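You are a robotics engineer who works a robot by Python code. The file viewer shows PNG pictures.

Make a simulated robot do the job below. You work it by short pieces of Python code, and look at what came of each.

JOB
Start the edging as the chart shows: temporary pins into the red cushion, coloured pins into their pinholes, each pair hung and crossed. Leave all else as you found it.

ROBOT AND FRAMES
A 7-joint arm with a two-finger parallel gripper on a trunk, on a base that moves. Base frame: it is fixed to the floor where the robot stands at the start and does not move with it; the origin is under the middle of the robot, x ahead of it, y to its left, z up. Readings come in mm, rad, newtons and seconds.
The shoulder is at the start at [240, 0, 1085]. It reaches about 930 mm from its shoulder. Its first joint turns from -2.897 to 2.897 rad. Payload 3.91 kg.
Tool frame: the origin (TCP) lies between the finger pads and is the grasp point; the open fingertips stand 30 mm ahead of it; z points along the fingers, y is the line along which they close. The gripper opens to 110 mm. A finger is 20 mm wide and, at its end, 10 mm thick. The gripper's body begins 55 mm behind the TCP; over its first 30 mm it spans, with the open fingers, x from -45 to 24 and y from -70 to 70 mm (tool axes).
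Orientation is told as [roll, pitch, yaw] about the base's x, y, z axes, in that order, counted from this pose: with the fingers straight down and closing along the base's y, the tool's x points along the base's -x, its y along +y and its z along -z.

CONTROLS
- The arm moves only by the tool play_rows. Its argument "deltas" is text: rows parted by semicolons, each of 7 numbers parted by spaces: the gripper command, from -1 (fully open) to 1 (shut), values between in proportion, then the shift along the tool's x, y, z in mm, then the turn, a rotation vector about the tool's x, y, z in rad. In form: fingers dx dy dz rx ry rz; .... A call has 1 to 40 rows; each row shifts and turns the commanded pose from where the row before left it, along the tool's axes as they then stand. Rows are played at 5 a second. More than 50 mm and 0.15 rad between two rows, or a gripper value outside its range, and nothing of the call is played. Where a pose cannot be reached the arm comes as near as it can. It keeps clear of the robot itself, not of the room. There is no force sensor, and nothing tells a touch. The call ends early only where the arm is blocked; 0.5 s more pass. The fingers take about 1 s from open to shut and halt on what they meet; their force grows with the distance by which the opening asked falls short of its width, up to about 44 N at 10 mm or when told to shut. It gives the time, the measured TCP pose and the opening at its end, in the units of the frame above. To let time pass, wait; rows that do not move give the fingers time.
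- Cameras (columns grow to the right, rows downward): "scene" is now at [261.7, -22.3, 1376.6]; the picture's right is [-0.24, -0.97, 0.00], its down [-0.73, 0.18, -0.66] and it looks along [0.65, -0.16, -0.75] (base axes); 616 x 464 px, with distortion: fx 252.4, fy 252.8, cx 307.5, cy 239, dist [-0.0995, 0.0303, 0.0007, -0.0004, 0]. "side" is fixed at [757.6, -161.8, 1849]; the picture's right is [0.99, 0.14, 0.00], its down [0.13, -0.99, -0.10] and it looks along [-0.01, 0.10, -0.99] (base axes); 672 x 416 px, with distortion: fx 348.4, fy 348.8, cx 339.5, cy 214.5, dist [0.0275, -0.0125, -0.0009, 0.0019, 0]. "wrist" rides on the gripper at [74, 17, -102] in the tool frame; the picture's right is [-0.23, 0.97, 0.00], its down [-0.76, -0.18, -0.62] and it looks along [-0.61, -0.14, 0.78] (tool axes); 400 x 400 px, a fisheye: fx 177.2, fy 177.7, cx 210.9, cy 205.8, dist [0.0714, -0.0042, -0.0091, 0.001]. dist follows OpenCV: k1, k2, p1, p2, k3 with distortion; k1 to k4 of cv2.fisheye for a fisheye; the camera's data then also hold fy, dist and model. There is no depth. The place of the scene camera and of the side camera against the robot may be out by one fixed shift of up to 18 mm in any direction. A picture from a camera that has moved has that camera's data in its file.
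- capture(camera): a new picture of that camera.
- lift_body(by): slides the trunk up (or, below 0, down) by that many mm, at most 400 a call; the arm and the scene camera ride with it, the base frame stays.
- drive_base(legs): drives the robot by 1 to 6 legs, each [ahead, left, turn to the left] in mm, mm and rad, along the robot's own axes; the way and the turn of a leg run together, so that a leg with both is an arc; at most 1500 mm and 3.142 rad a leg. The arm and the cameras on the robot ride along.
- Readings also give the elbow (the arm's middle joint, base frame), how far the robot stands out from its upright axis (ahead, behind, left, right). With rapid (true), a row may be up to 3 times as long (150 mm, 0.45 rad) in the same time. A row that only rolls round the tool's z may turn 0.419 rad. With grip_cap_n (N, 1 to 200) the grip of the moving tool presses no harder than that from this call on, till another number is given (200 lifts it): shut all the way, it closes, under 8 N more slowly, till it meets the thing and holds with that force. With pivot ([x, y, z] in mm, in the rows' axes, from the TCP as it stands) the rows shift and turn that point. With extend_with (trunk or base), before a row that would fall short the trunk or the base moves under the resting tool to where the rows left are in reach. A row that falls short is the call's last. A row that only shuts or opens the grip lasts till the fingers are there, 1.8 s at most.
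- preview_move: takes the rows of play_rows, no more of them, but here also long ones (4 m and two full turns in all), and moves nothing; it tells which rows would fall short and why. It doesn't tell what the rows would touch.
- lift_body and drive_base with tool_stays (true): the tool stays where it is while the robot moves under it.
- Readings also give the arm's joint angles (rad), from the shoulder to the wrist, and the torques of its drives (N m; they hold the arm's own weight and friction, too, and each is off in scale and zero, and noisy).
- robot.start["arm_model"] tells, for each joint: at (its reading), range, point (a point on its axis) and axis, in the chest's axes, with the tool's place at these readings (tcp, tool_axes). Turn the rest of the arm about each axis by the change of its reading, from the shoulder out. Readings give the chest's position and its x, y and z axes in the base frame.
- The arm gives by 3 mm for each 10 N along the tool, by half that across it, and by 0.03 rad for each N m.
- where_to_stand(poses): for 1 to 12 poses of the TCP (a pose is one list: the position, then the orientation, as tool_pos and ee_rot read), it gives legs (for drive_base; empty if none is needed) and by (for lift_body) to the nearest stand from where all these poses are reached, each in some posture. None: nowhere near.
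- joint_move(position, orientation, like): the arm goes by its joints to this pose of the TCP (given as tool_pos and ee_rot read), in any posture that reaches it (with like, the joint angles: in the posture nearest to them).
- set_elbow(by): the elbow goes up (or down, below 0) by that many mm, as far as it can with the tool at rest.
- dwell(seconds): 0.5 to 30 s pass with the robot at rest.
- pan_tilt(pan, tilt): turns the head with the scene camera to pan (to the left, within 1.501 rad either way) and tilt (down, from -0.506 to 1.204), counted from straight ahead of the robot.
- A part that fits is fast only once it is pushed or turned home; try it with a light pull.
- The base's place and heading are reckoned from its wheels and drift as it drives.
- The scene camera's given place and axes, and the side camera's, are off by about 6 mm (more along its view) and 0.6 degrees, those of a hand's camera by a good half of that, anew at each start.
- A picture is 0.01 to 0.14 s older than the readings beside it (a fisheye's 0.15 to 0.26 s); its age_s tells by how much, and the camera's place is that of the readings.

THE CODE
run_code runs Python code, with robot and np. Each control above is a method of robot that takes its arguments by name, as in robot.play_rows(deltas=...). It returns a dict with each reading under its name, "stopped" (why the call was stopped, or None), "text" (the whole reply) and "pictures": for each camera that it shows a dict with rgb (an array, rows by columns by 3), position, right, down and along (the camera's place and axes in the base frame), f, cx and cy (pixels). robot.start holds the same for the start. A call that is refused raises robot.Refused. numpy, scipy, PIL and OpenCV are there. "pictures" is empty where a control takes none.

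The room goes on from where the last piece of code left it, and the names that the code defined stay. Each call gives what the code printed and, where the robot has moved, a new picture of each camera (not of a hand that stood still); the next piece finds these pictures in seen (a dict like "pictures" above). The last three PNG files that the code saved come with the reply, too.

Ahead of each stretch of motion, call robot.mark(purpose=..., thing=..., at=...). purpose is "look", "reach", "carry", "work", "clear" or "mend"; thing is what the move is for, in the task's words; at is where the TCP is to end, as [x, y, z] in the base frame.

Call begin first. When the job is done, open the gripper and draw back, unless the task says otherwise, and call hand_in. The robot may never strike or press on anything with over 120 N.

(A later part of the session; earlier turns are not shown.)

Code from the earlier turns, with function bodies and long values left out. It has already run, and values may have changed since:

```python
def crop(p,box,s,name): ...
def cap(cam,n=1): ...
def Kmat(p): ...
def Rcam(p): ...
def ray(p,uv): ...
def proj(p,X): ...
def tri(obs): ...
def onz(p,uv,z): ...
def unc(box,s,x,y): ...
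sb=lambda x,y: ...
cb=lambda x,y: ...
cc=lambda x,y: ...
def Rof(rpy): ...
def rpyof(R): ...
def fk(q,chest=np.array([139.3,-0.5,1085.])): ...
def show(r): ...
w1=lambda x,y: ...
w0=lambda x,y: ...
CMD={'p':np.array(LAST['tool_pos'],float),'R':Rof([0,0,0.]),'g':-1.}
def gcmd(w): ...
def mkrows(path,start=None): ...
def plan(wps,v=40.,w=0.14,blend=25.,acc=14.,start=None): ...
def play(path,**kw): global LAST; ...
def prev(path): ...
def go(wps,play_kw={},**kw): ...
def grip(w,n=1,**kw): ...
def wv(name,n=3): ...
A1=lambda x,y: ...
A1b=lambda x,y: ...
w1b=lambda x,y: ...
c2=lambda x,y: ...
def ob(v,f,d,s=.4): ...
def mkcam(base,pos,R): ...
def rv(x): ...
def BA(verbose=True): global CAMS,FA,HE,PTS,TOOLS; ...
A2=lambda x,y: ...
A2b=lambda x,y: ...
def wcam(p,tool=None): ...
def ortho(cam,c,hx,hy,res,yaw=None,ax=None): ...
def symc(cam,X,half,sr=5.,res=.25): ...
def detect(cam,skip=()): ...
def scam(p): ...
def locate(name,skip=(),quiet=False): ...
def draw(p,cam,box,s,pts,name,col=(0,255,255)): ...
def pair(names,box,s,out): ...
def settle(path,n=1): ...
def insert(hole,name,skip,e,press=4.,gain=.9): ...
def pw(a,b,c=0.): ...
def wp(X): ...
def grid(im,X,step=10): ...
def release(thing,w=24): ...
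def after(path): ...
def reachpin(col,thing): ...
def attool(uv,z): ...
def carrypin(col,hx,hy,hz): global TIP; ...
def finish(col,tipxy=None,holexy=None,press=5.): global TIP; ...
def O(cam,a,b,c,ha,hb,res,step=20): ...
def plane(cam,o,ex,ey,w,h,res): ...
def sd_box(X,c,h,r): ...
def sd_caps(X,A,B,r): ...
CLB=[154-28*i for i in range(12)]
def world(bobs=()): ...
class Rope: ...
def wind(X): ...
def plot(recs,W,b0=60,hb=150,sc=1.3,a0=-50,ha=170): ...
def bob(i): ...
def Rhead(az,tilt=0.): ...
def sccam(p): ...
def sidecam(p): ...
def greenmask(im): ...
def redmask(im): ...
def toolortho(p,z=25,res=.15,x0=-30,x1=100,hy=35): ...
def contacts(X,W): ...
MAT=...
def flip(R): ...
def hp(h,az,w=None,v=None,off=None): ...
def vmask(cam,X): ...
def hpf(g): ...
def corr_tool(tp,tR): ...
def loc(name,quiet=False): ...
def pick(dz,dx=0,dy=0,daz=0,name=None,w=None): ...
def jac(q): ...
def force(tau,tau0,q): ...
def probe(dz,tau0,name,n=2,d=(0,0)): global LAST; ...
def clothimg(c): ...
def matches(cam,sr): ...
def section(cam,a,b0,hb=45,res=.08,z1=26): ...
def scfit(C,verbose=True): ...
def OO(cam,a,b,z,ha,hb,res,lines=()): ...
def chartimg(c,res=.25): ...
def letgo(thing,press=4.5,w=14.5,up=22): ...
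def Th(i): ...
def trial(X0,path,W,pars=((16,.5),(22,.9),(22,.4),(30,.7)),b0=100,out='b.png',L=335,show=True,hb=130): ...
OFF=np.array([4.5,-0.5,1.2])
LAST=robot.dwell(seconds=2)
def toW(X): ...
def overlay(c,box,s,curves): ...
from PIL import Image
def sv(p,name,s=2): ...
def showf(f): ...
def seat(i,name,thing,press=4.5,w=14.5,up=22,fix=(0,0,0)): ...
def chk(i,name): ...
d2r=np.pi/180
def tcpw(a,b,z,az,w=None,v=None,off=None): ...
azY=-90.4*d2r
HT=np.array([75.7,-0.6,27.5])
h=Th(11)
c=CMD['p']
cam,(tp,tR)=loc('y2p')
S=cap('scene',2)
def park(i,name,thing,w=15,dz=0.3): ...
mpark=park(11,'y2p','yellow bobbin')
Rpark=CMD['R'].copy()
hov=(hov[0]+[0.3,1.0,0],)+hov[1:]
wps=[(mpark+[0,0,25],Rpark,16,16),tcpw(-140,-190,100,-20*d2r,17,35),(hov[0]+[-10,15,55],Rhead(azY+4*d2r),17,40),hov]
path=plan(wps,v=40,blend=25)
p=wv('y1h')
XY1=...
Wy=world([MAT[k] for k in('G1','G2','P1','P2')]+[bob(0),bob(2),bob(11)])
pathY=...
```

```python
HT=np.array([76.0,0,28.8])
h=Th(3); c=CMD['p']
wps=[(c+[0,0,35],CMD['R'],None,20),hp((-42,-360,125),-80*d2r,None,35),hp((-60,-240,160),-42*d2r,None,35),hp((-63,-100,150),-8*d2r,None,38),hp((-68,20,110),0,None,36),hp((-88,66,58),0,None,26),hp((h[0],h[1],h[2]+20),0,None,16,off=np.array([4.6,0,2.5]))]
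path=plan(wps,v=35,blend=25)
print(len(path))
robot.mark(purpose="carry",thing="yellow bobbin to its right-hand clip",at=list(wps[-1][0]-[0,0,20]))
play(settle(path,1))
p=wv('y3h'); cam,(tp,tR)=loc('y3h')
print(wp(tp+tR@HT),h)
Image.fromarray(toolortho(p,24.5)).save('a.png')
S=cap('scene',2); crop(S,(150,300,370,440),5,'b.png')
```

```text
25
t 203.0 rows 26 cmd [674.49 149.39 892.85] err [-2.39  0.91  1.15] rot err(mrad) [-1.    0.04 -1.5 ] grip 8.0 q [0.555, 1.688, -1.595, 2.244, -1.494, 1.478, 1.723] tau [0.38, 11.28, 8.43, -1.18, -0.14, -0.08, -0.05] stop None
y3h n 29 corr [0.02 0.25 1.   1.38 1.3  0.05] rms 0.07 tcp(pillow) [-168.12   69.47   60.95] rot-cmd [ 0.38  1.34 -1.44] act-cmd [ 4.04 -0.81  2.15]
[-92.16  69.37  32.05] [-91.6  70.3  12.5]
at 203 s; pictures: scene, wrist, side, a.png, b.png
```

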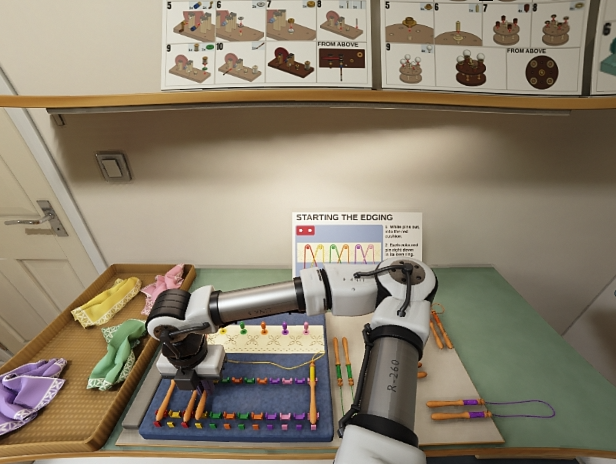

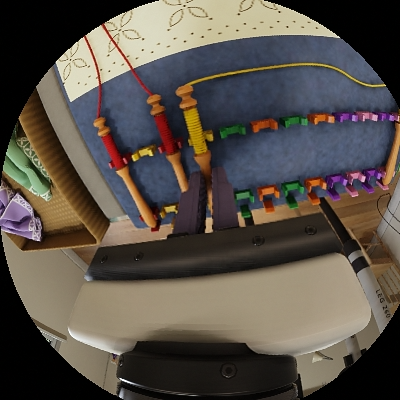

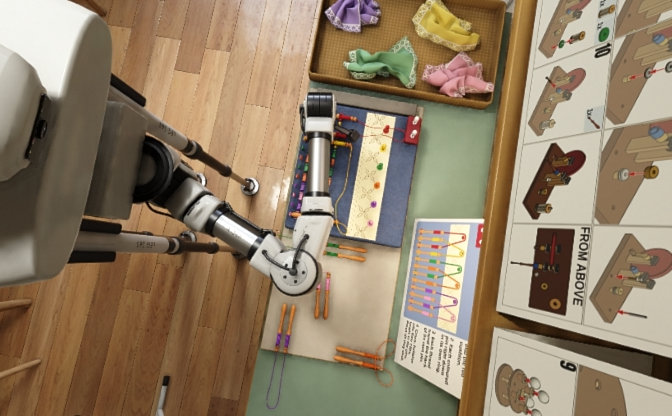

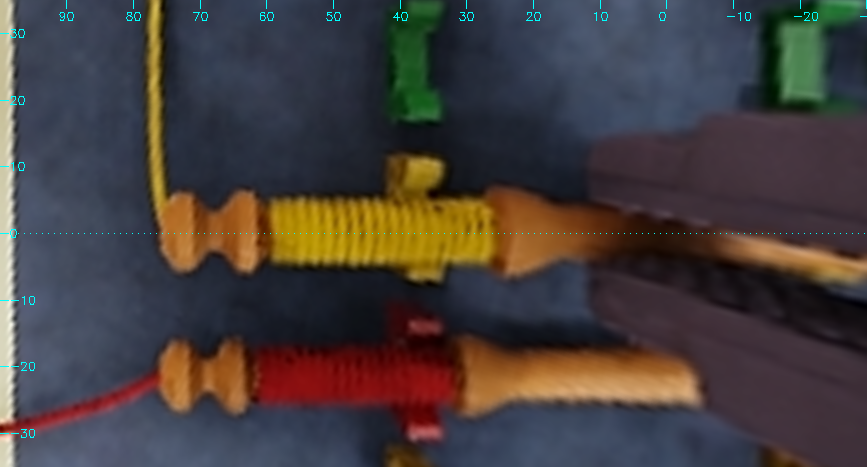

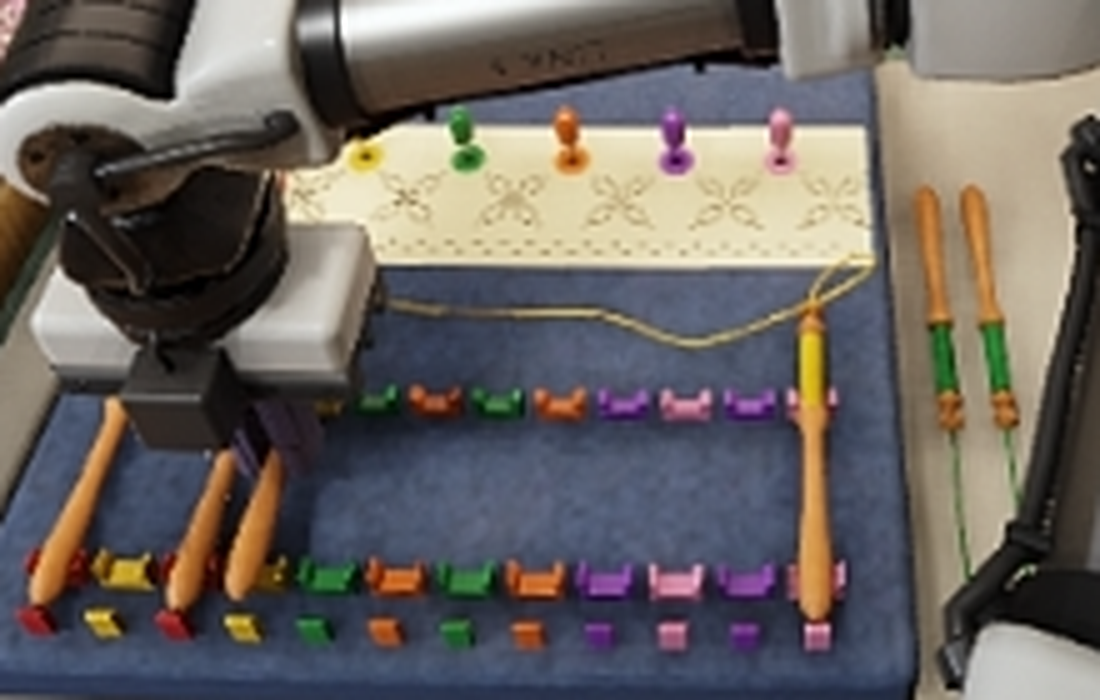

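```python
HT=np.array([76.0,0.1,29.3])
seat(3,'y3h','yellow bobbin')
cam=chk(3,'y3s')
S=cap('scene',8); D=cap('side',8)
sc=scfit(S); sd=sidecam(D)
Image.fromarray(np.hstack([np.asarray(O(c,-85,-140,3,45,60,.17)) for c in (sc,sd)])).save('b.png')
```

```text
shift [  0.6    1.01 -19.05]
t 204.3 rows 5 cmd [675.1  150.39 869.3 ] err [-2.6   0.41  8.  ] rot err(mrad) [-3.    0.12 -4.5 ] grip 8.0 q [0.546, 1.663, -1.634, 2.238, -1.534, 1.468, 1.726] tau [-2.63, 9.09, 4.54, -1.19, -0.56, -1.45, 0.01] stop None
t 205.8 rows 5 cmd [675.1  150.39 895.8 ] err [-2.4   3.01  1.9 ] rot err(mrad) [-3.08 -1.88 -4.5 ] grip 15.1 q [0.545, 1.691, -1.583, 2.239, -1.484, 1.491, 1.73] tau [0.0, 11.52, 8.61, -1.22, 0.03, 0.01, -0.05] stop None
y3s n 33 corr [-1.36 -0.53 -0.28  1.19  1.04  1.25] rms 0.07 tcp(pillow) [-168.99   71.74   63.38] rot-cmd [-1.89 -0.84 -3.24] act-cmd [2.66 0.49 1.63]
scene fit 13 [-0.51 -0.03 -0.11  0.3  -0.84 -0.59] 0.048901784658009956
at 206 s; pictures: scene, wrist, side, a.png, b.png
```

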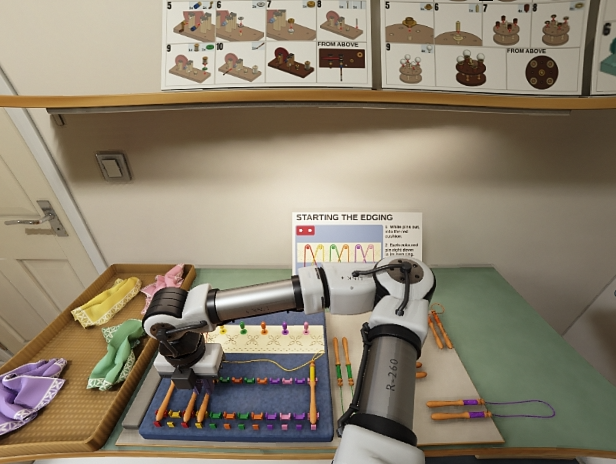

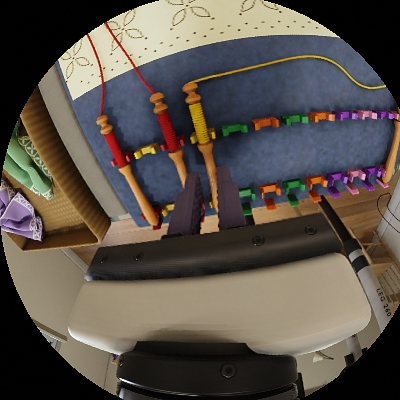

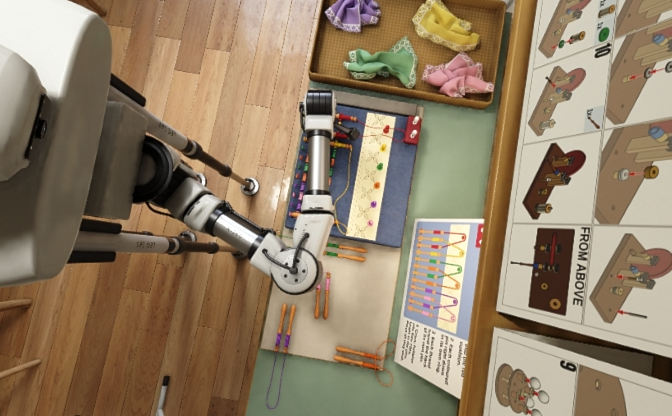

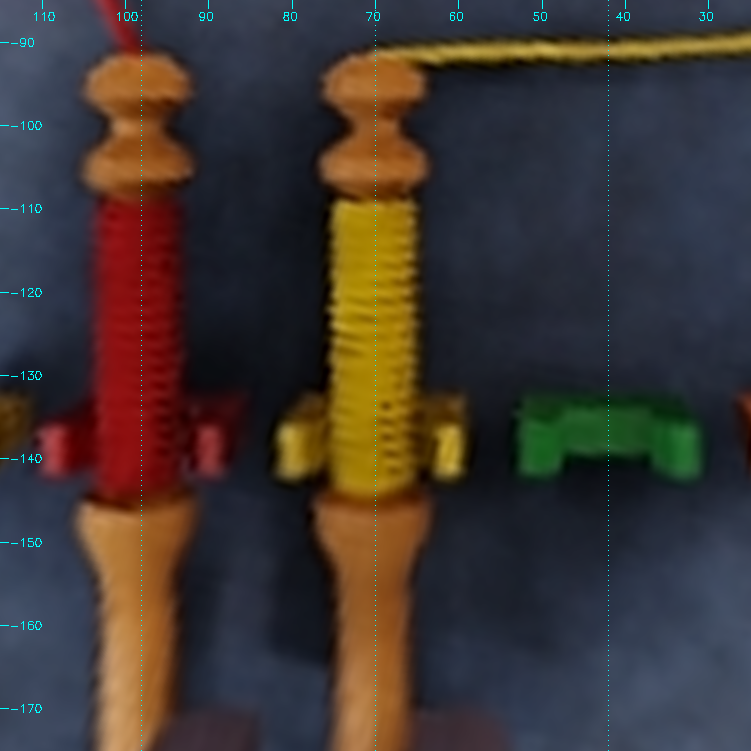

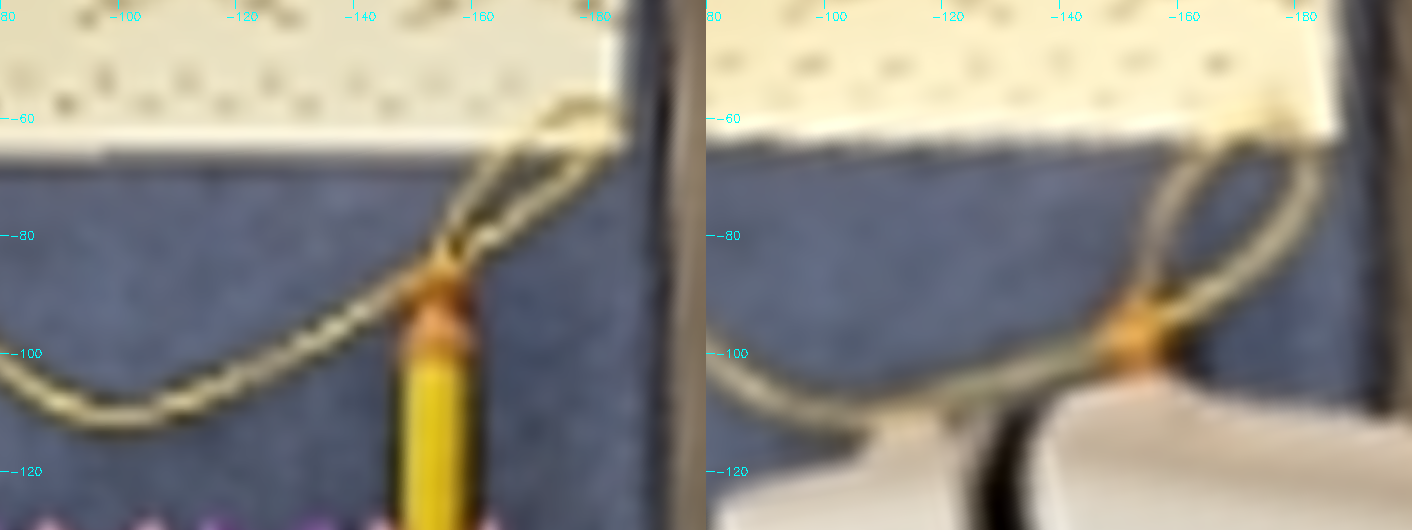

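```python
c=CMD['p']
wps=[(c+[0,-25,20],Rhead(0),16,25),(mpark+[0,30,50],Rpark,17,40),(mpark+[0,0,25],Rpark,17,20)]
path=plan(wps,v=40,blend=20)
robot.mark(purpose="reach",thing="resting yellow bobbin",at=list(mpark))
play(settle(path,1))
p=wv('y2h2'); cam,(tp,tR)=loc('y2h2')
Image.fromarray(np.asarray(OO(cam,-115,-150,12,65,50,.15,[CLB[11]]))).save('a.png')
crop(p,(130,20,260,150),7,'b.png')
print(tR.T@(pw(*Th(11))-tp))
```

```text
t 208.2 rows 11 cmd [665.82 -74.59 893.17] err [-3.02  2.59  0.33] rot err(mrad) [ 1.99 -0.08 -1.5 ] grip 16.8 q [1.299, 1.635, -1.555, 2.457, -1.518, 1.527, 1.199] tau [0.68, 10.52, 7.13, -0.53, -0.16, -0.07, -0.05] stop None
y2h2 n 32 corr [ 0.18 -0.06 -0.7   2.47 -0.46 -3.1 ] rms 0.07 tcp(pillow) [-168.55 -153.33   58.75] rot-cmd [ 4.47 -0.55 -4.59] act-cmd [ 3.57  0.55 -0.38]
[76.94  0.23 46.27]
at 208 s; pictures: scene, wrist, side, a.png, b.png
```

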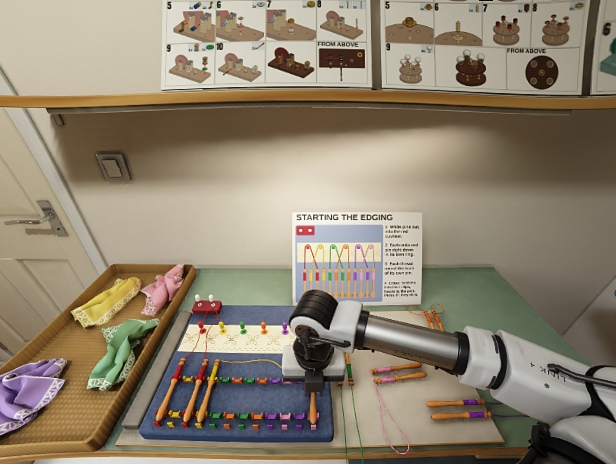

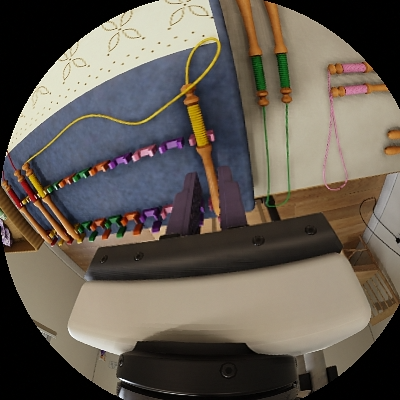

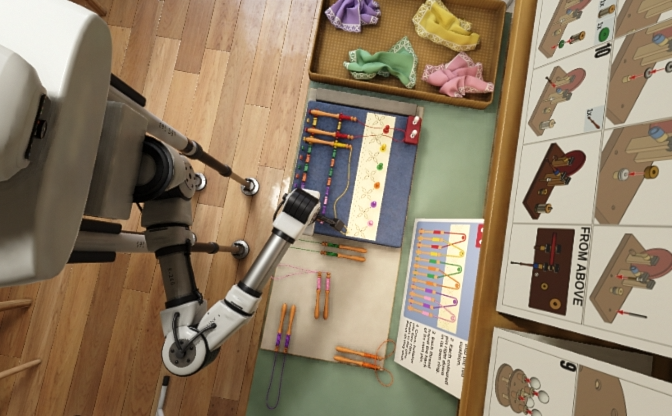

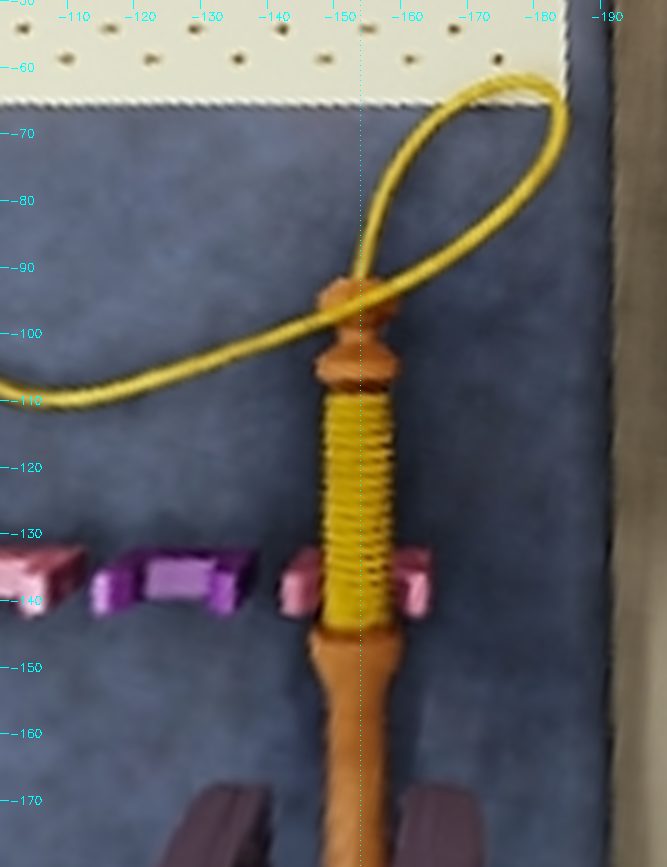

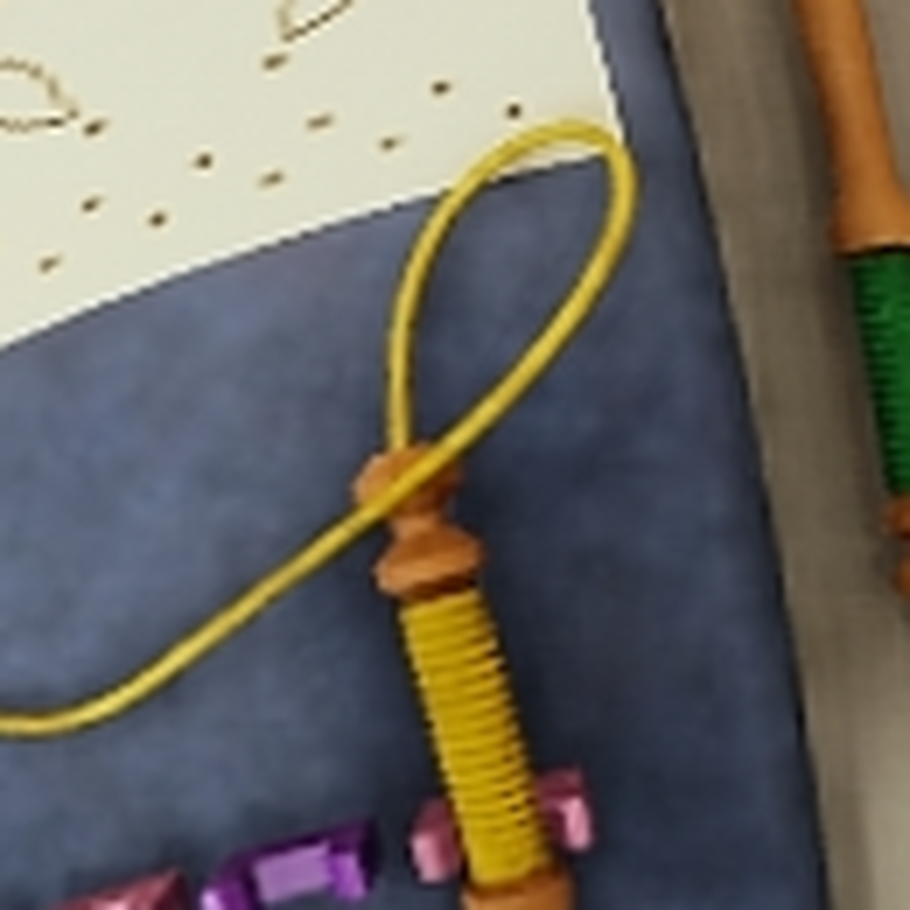

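```python
print(Rhead(0,0.2)@[1,0,0])
Wy=world([bob(0),bob(2),bob(3)])
XH=np.array([(-91.6,70.3,12.5),(-90,20,2),(-75,-30,2),(-110,-105,2),(-96,-150,15),(-70,-182,2),(-70,-160,3),(-91.6,-154,12.5)],float)
up=[(-110,-154,20),(-95,-120,110),(-70,-20,240),(-58,52,300)]
lay=[(10,60,245),(42,58,180),(36,112,152),(-10,126,100),(-60,130,55),(-91.6,126.3,32),(-91.6,126.3,12.5)]
res=trial(XH,up+lay,Wy,pars=((22,0.5),(32,0.7),(28,0.9)),b0=30,L=345,hb=170,out='a.png')
```

```text
[ 1.   -0.04  0.  ]
22 0.5 [0, 1, 0, 0, 0, 0] max a 39 max z 1 crossings [43, 123]
32 0.7 [0, 1, 0, 0, 0, 0] max a 47 max z 1 crossings [32, 122]
28 0.9 [0, 1, 0, 0, 0, 0] max a 40 max z 1 crossings [36, 117]
at 208 s; pictures: a.png
```

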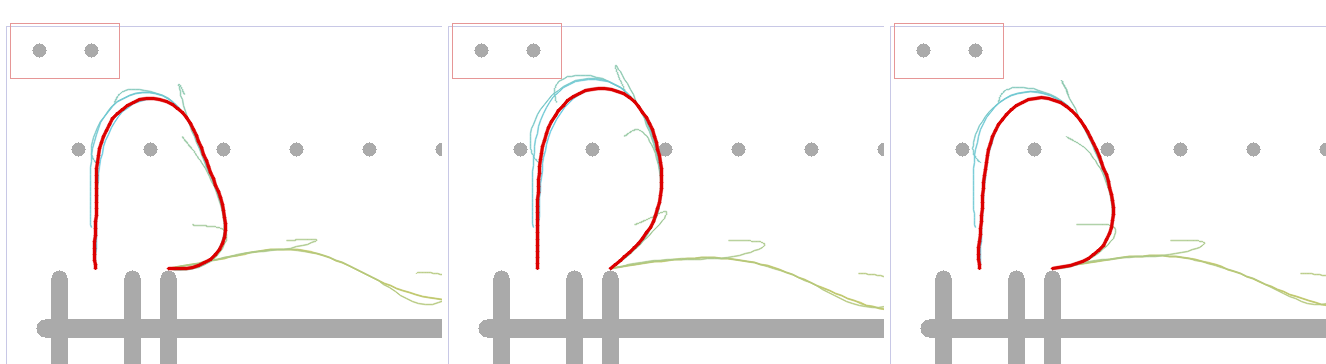

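```python
def hpt(h,az,pitch,w=None,v=None,off=None):
    R=Rhead(az)@rv([0,-pitch,0])
    t=(pw(*h)-R@HT-(OFF if off is None else np.array(off)),R,w)
    return t if v is None else t+(v,)
print(hpt((0,0,0),0,0.3)[1]@[1,0,0])
pick(21.5,dx=0.6,dy=0.2,daz=0,name='y2g2')
cam,(tp,tR)=loc('y2g2')
print(tR.T@(pw(*Th(11))-tp))
```

```text
[ 0.95 -0.04 -0.3 ]
t 210.6 rows 5 cmd [666.42 -74.81 871.67] err [-2.32  1.91  1.63] rot err(mrad) [-0.  -0.  -1.5] grip 8.0 q [1.292, 1.616, -1.62, 2.45, -1.58, 1.504, 1.197] tau [-0.15, 10.44, 7.59, -0.2, -0.02, -0.1, -0.02] stop None
y2g2 n 32 corr [ 1.15 -0.09 -1.06  2.05 -0.63 -3.35] rms 0.12 tcp(pillow) [-166.25 -154.18   38.19] rot-cmd [ 2.05 -0.63 -4.84] act-cmd [ 5.25 -0.16  0.57]
[74.63 -0.78 25.73]
at 211 s; pictures: scene, wrist, side, a.png
```

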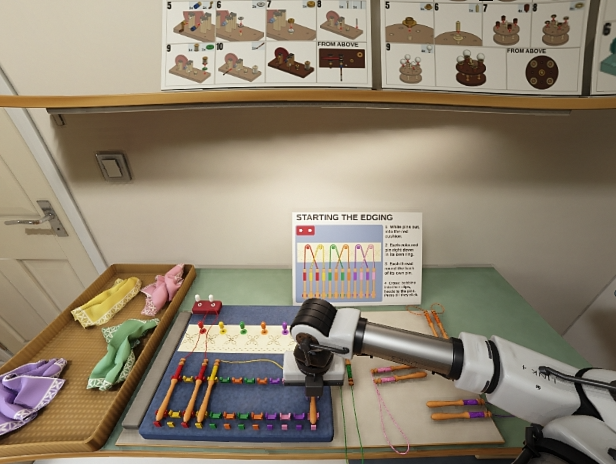

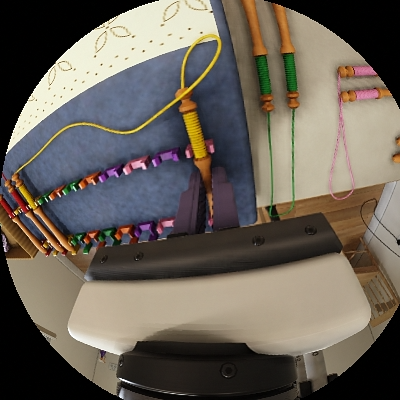

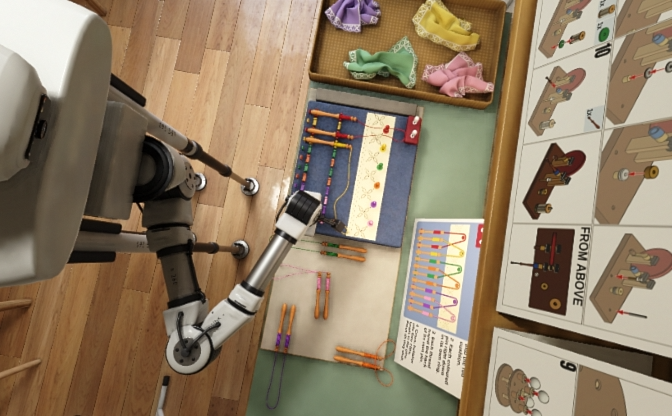

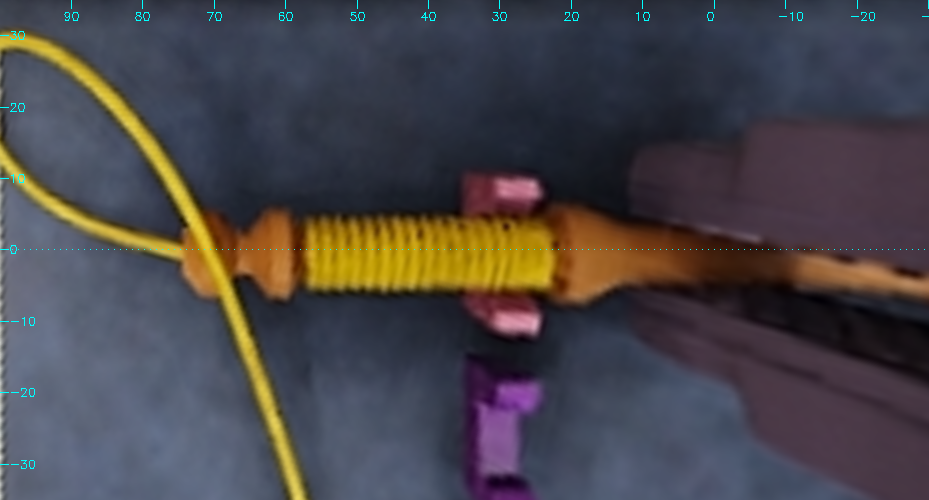

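```python
HT=np.array([74.6,-0.7,25.7]); OFF=np.array([5.0,-0.2,0.6])
wps=[hpt((-92,-154,19),0,0.10,None,8),hpt((-112,-154,21),0,0.36,None,12),hpt((-112,-150,60),0,0.42,None,20),hpt((-92,-95,150),0,0.2,None,28)]
path=plan(wps,v=25,blend=8)
print(len(path))
robot.mark(purpose="carry",thing="yellow bobbin out from under its thread and up",at=list(wps[-1][0]))
play(path)
p=cap('wrist',1); S=cap('scene',1)
crop(p,(60,0,330,270),3.5,'a.png'); crop(S,(180,260,380,420),5,'b.png')
```

```text
11
t 213.2 rows 11 cmd [ 675.19  -16.58 1023.46] err [-2.29 -0.72  2.04] rot err(mrad) [-0.94  1.04 -1.3 ] grip 8.0 q [1.082, 1.873, -1.306, 2.21, -0.981, 1.665, 1.223] tau [0.05, 10.76, 7.91, -2.95, 0.09, 0.01, -0.02] stop None
at 213 s; pictures: scene, wrist, side, a.png, b.png
```

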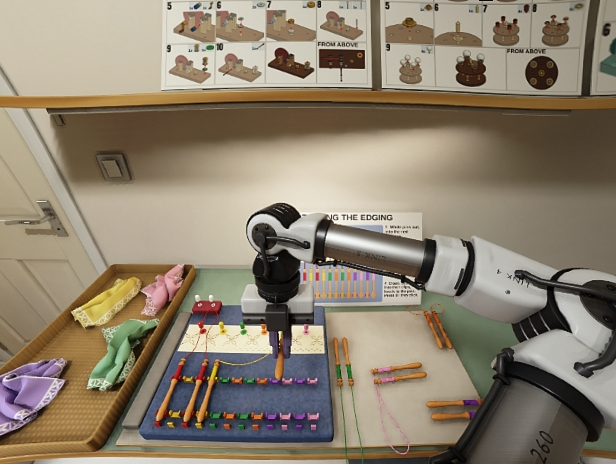

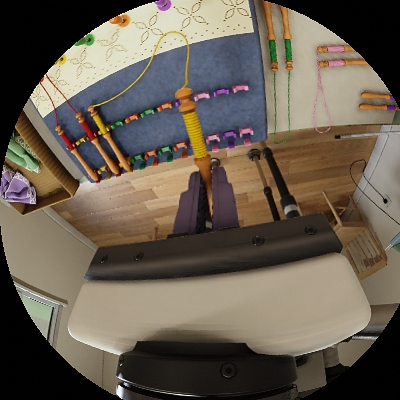

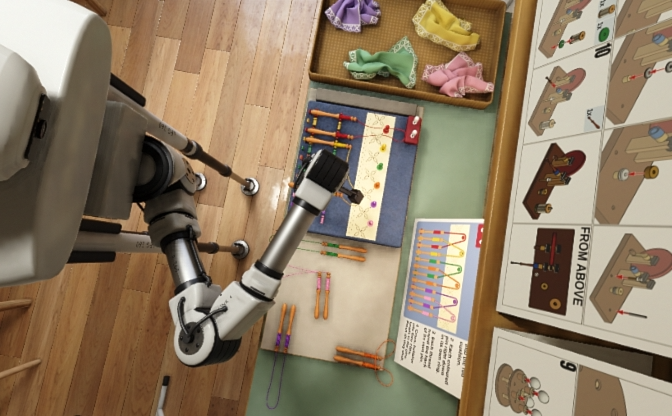

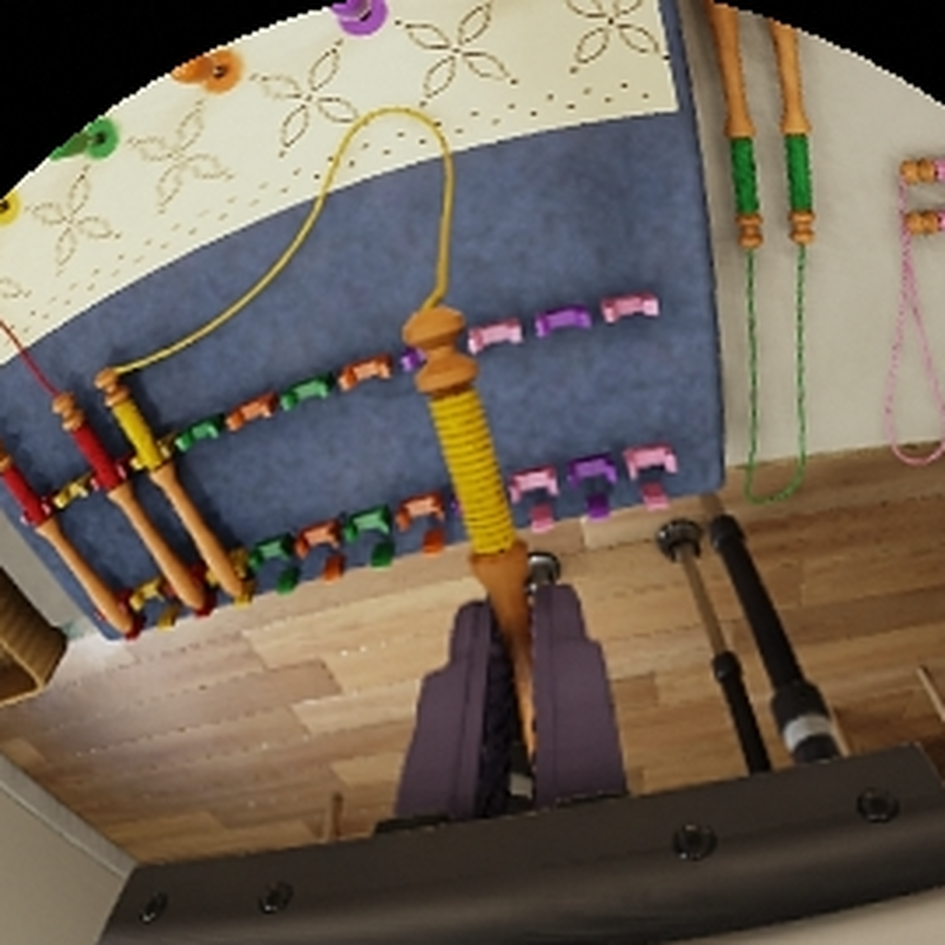

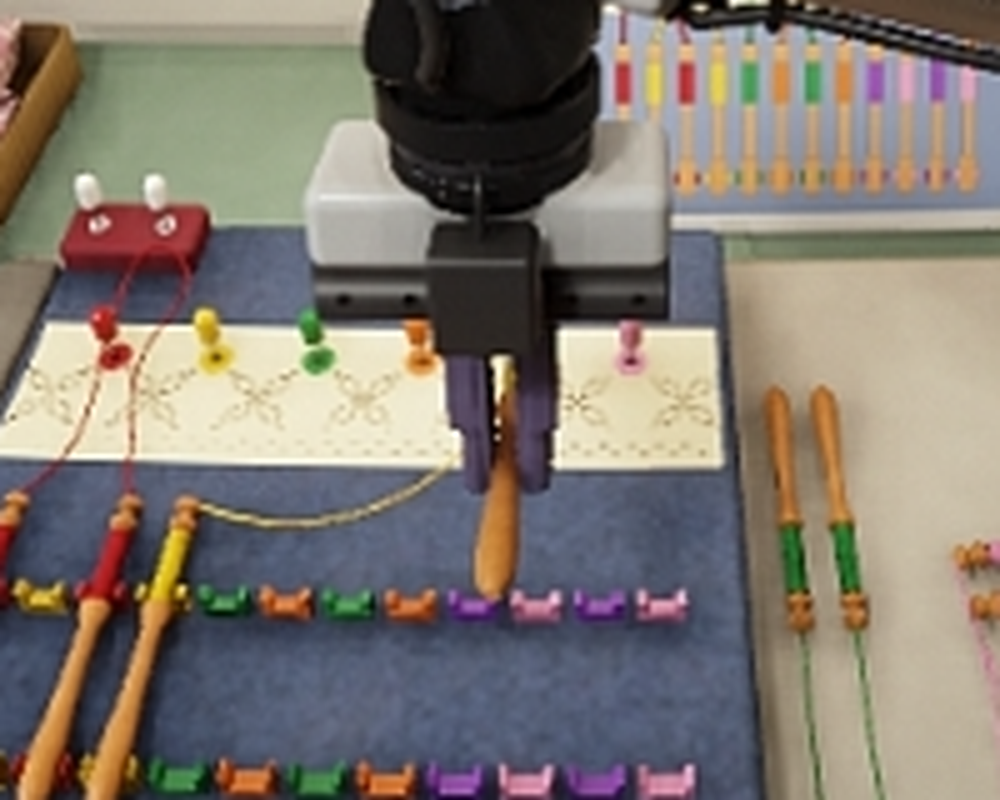

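```python
wps=[hpt((-72,-15,245),0,0.05,None,30),hpt((-56,76,302),0,0,None,22)]
path=plan(wps,v=28,blend=25)
print(len(path))
robot.mark(purpose="carry",thing="yellow thread round the back of the yellow pin",at=list(wps[-1][0]))
play(settle(path,2))
p=cap('wrist',1); S=cap('scene',1); D=cap('side',1)
crop(p,(130,10,290,170),5,'a.png'); crop(S,(150,230,310,400),5,'b.png'); crop(D,(320,80,430,190),8,'c.png')
```

```text
11
t 216.1 rows 13 cmd [ 711.26  153.14 1161.15] err [1.54 1.76 1.55] rot err(mrad) [-2.76  6.11 -2.49] grip 8.0 q [0.525, 2.032, -1.147, 1.81, -1.0, 1.831, 1.501] tau [0.5, 11.83, 8.01, -3.69, -0.07, -0.1, -0.02] stop None
at 216 s; pictures: scene, wrist, side, a.png, b.png, c.png
```

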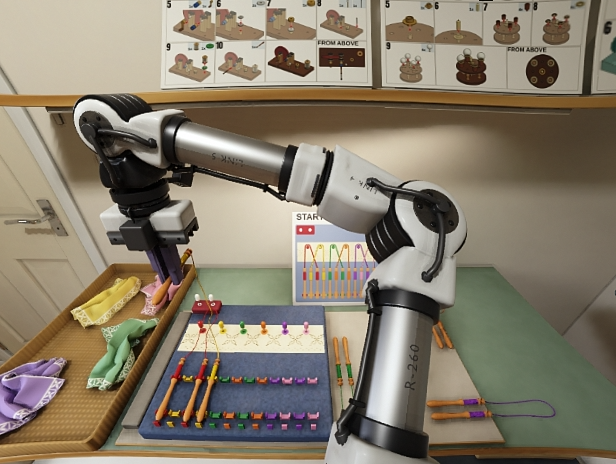

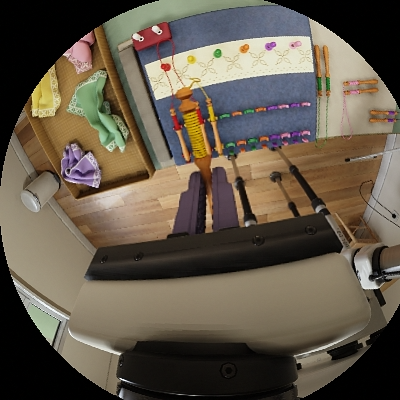

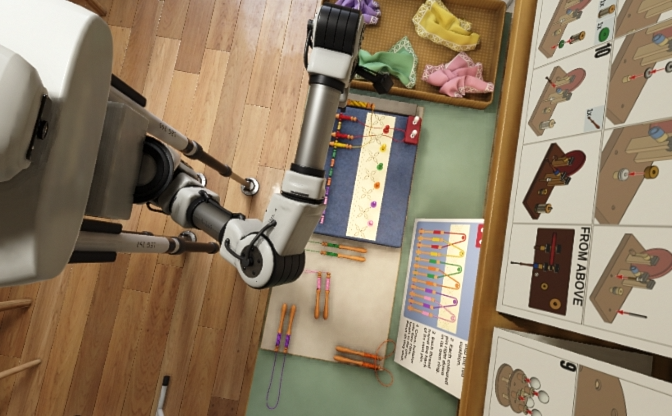

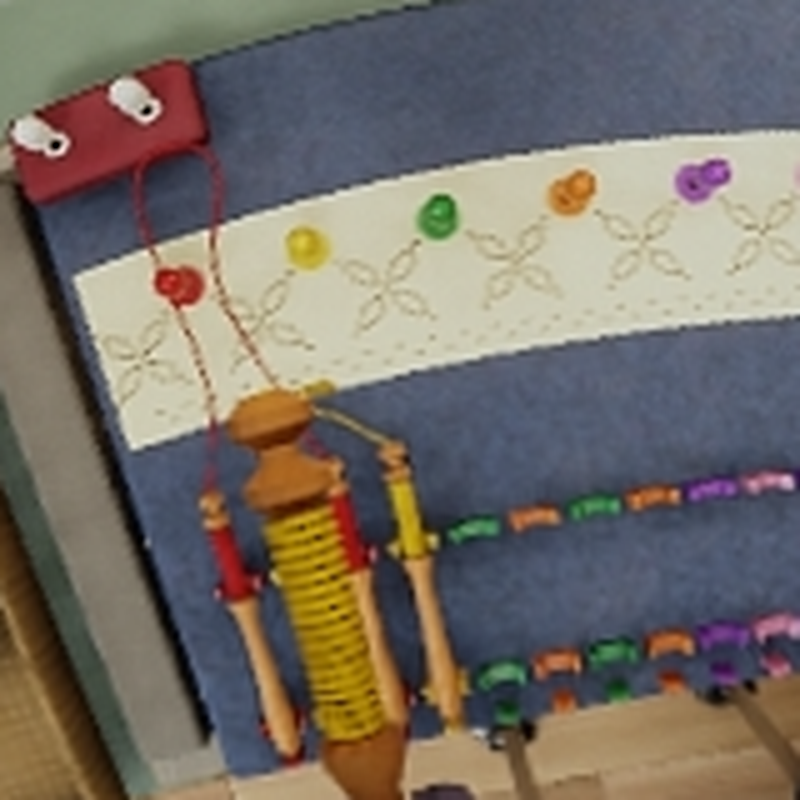

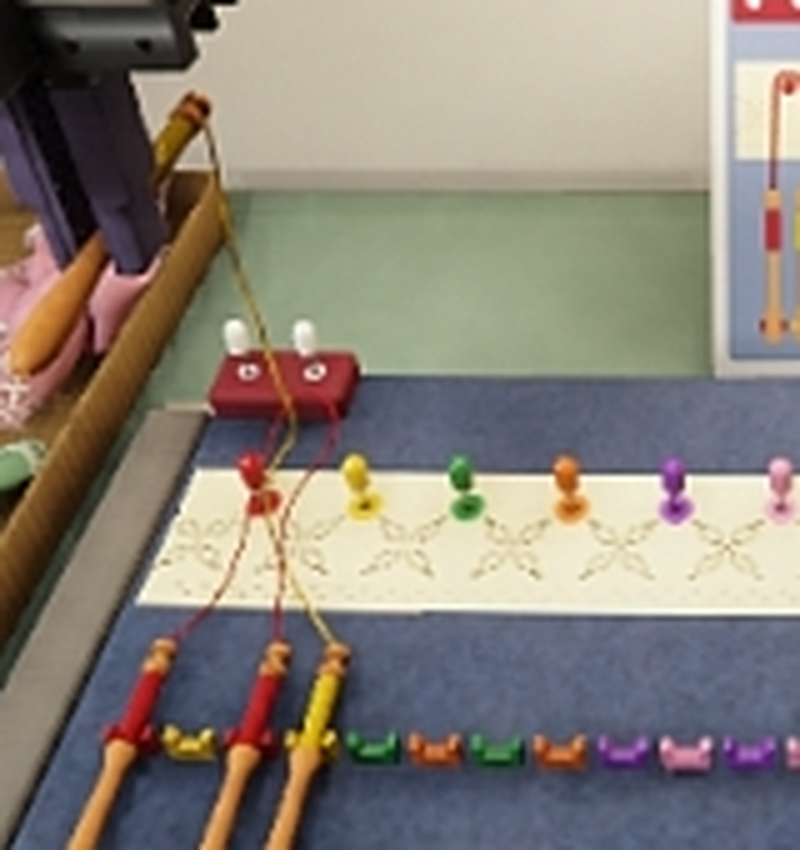

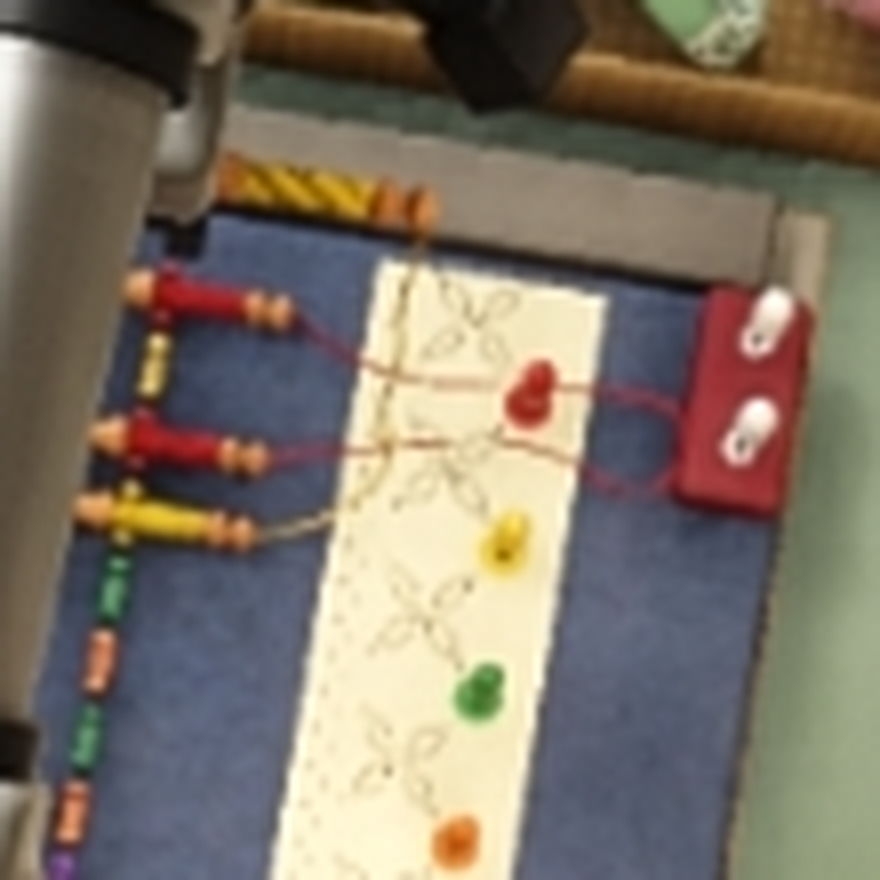

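```python
wps=[hp((8,52,250),0,None,22),hp((42,54,182),0,None,20)]
path=plan(wps,v=22,blend=20)
play(path)
S=cap('scene',1); D=cap('side',1); Wv=cap('wrist',1)
crop(S,(150,230,320,400),5,'a.png'); crop(D,(320,90,440,210),7,'b.png'); crop(Wv,(110,20,310,220),4,'c.png')
```

```text
t 220.8 rows 10 cmd [ 808.33  127.32 1041.15] err [-1.63  1.88 -1.15] rot err(mrad) [-3.04 -0.88 -2.5 ] grip 8.0 q [0.539, 1.841, -1.374, 1.759, -1.267, 1.709, 1.307] tau [0.51, 13.61, 9.07, -2.1, -0.16, -0.09, 0.0] stop None
at 221 s; pictures: scene, wrist, side, a.png, b.png, c.png
```

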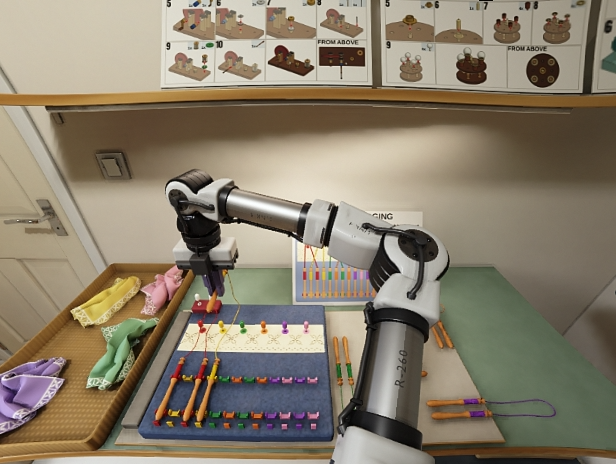

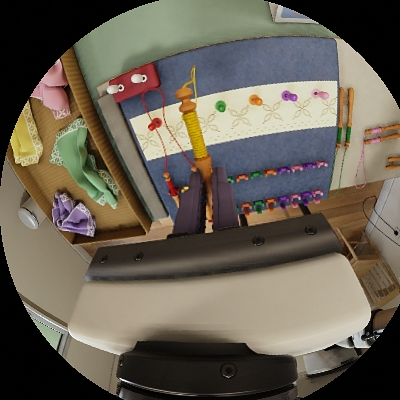

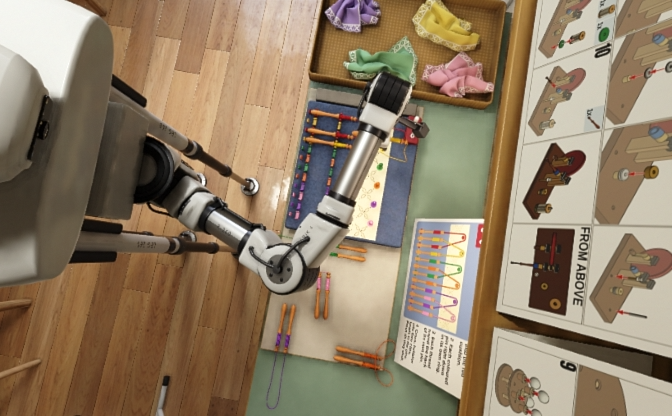

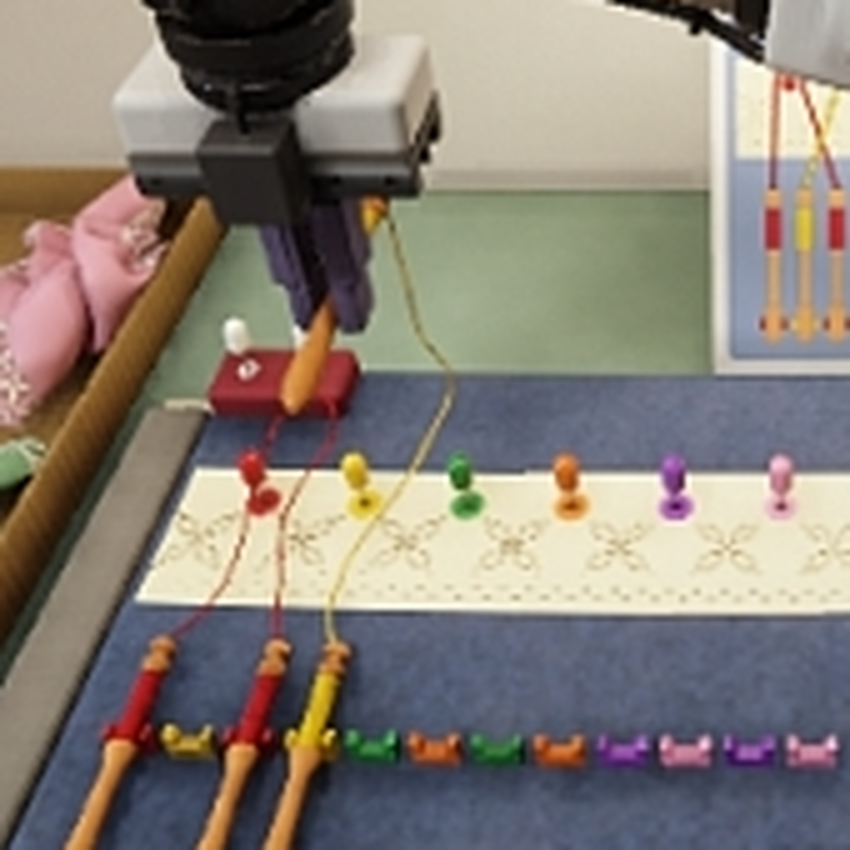

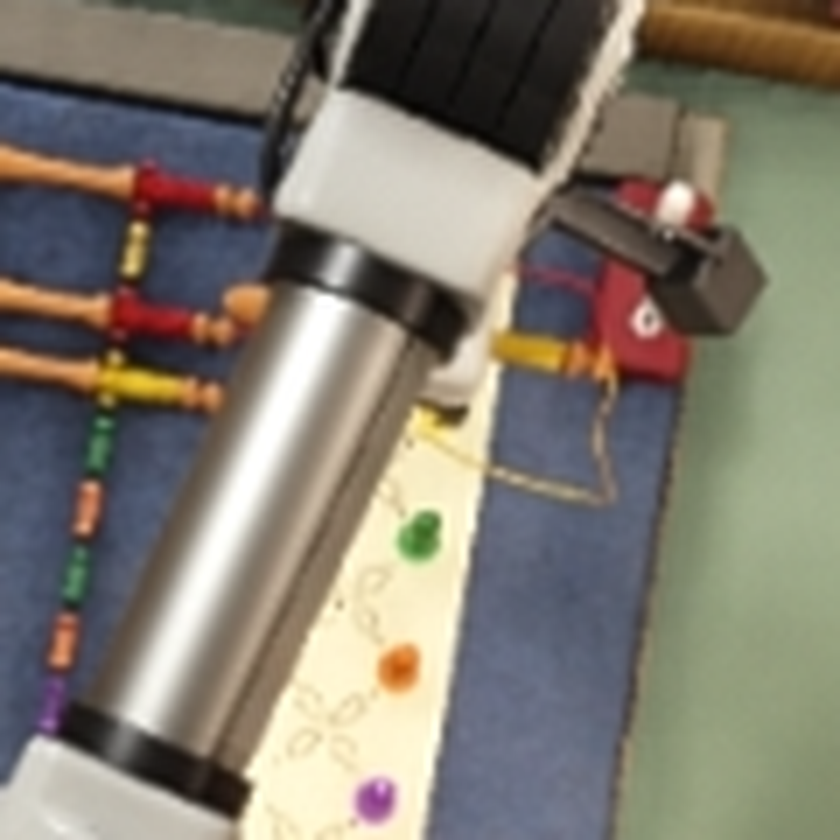

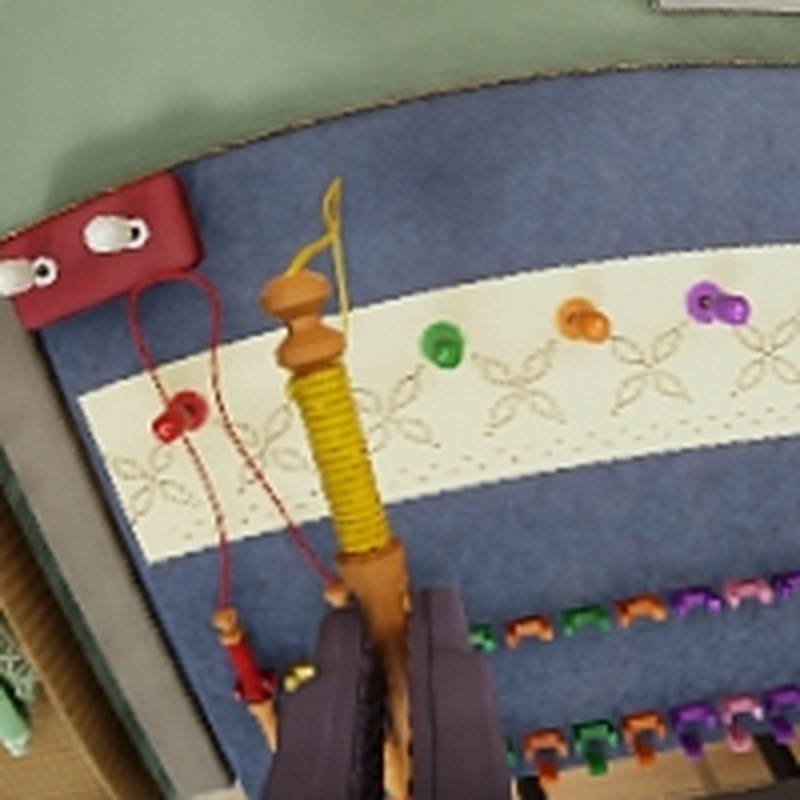

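```python
h0=Th(1)
wps=[hp((31,122,152),0,None,18),hp((-12,141,100),0,None,20),hp((-60,137,55),0,None,20),hp((h0[0],h0[1],h0[2]+20),0,None,16,off=np.array([4.6,0.3,1.1]))]
path=plan(wps,v=20,blend=20)
print(len(path))
robot.mark(purpose="carry",thing="yellow bobbin round the yellow pin to its left-hand clip",at=list(wps[-1][0]-[0,0,20]))
play(settle(path,1))
p=wv('y1hh')
cam,(tp,tR)=loc('y1hh')
print(wp(tp+tR@HT), h0)
def flat(b0,hb=60,a0=-10,ha=90,res=.24,name='a.png',cam=None,n=6):
    global S,D,sc,sd
    D=cap('side',n); S=cap('scene',n); sc=scfit(S); sd=sidecam(D)
    cs=([cam] if cam is not None else [])+[sc,sd]
    Image.fromarray(np.hstack([np.asarray(O(c,a0,b0,1.2,ha,hb,res)) for c in cs])).save(name)
flat(95,cam=cam)
Image.fromarray(toolortho(p,24.5)).save('b.png')
```

```text
15
t 224.5 rows 16 cmd [678.05 204.29 891.15] err [-2.65  5.01  2.05] rot err(mrad) [-2.8   5.11 -1.49] grip 8.0 q [0.377, 1.709, -1.611, 2.119, -1.468, 1.466, 1.772] tau [0.44, 12.04, 8.81, -0.98, -0.02, -0.05, -0.04] stop None
y1hh n 31 corr [ 0.54 -0.39  0.63  1.16 -1.27 -0.67] rms 0.06 tcp(pillow) [-166.59  127.93   59.77] rot-cmd [-1.64  3.84 -2.16] act-cmd [4.31 2.64 2.66]
[-92.08 128.42  33.78] [-91.6 126.3  12.5]
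scene fit 15 [ 0.49 -0.17 -0.11  0.41  0.62 -0.15] 0.04741672227861683
at 224 s; pictures: scene, wrist, side, a.png, b.png
```

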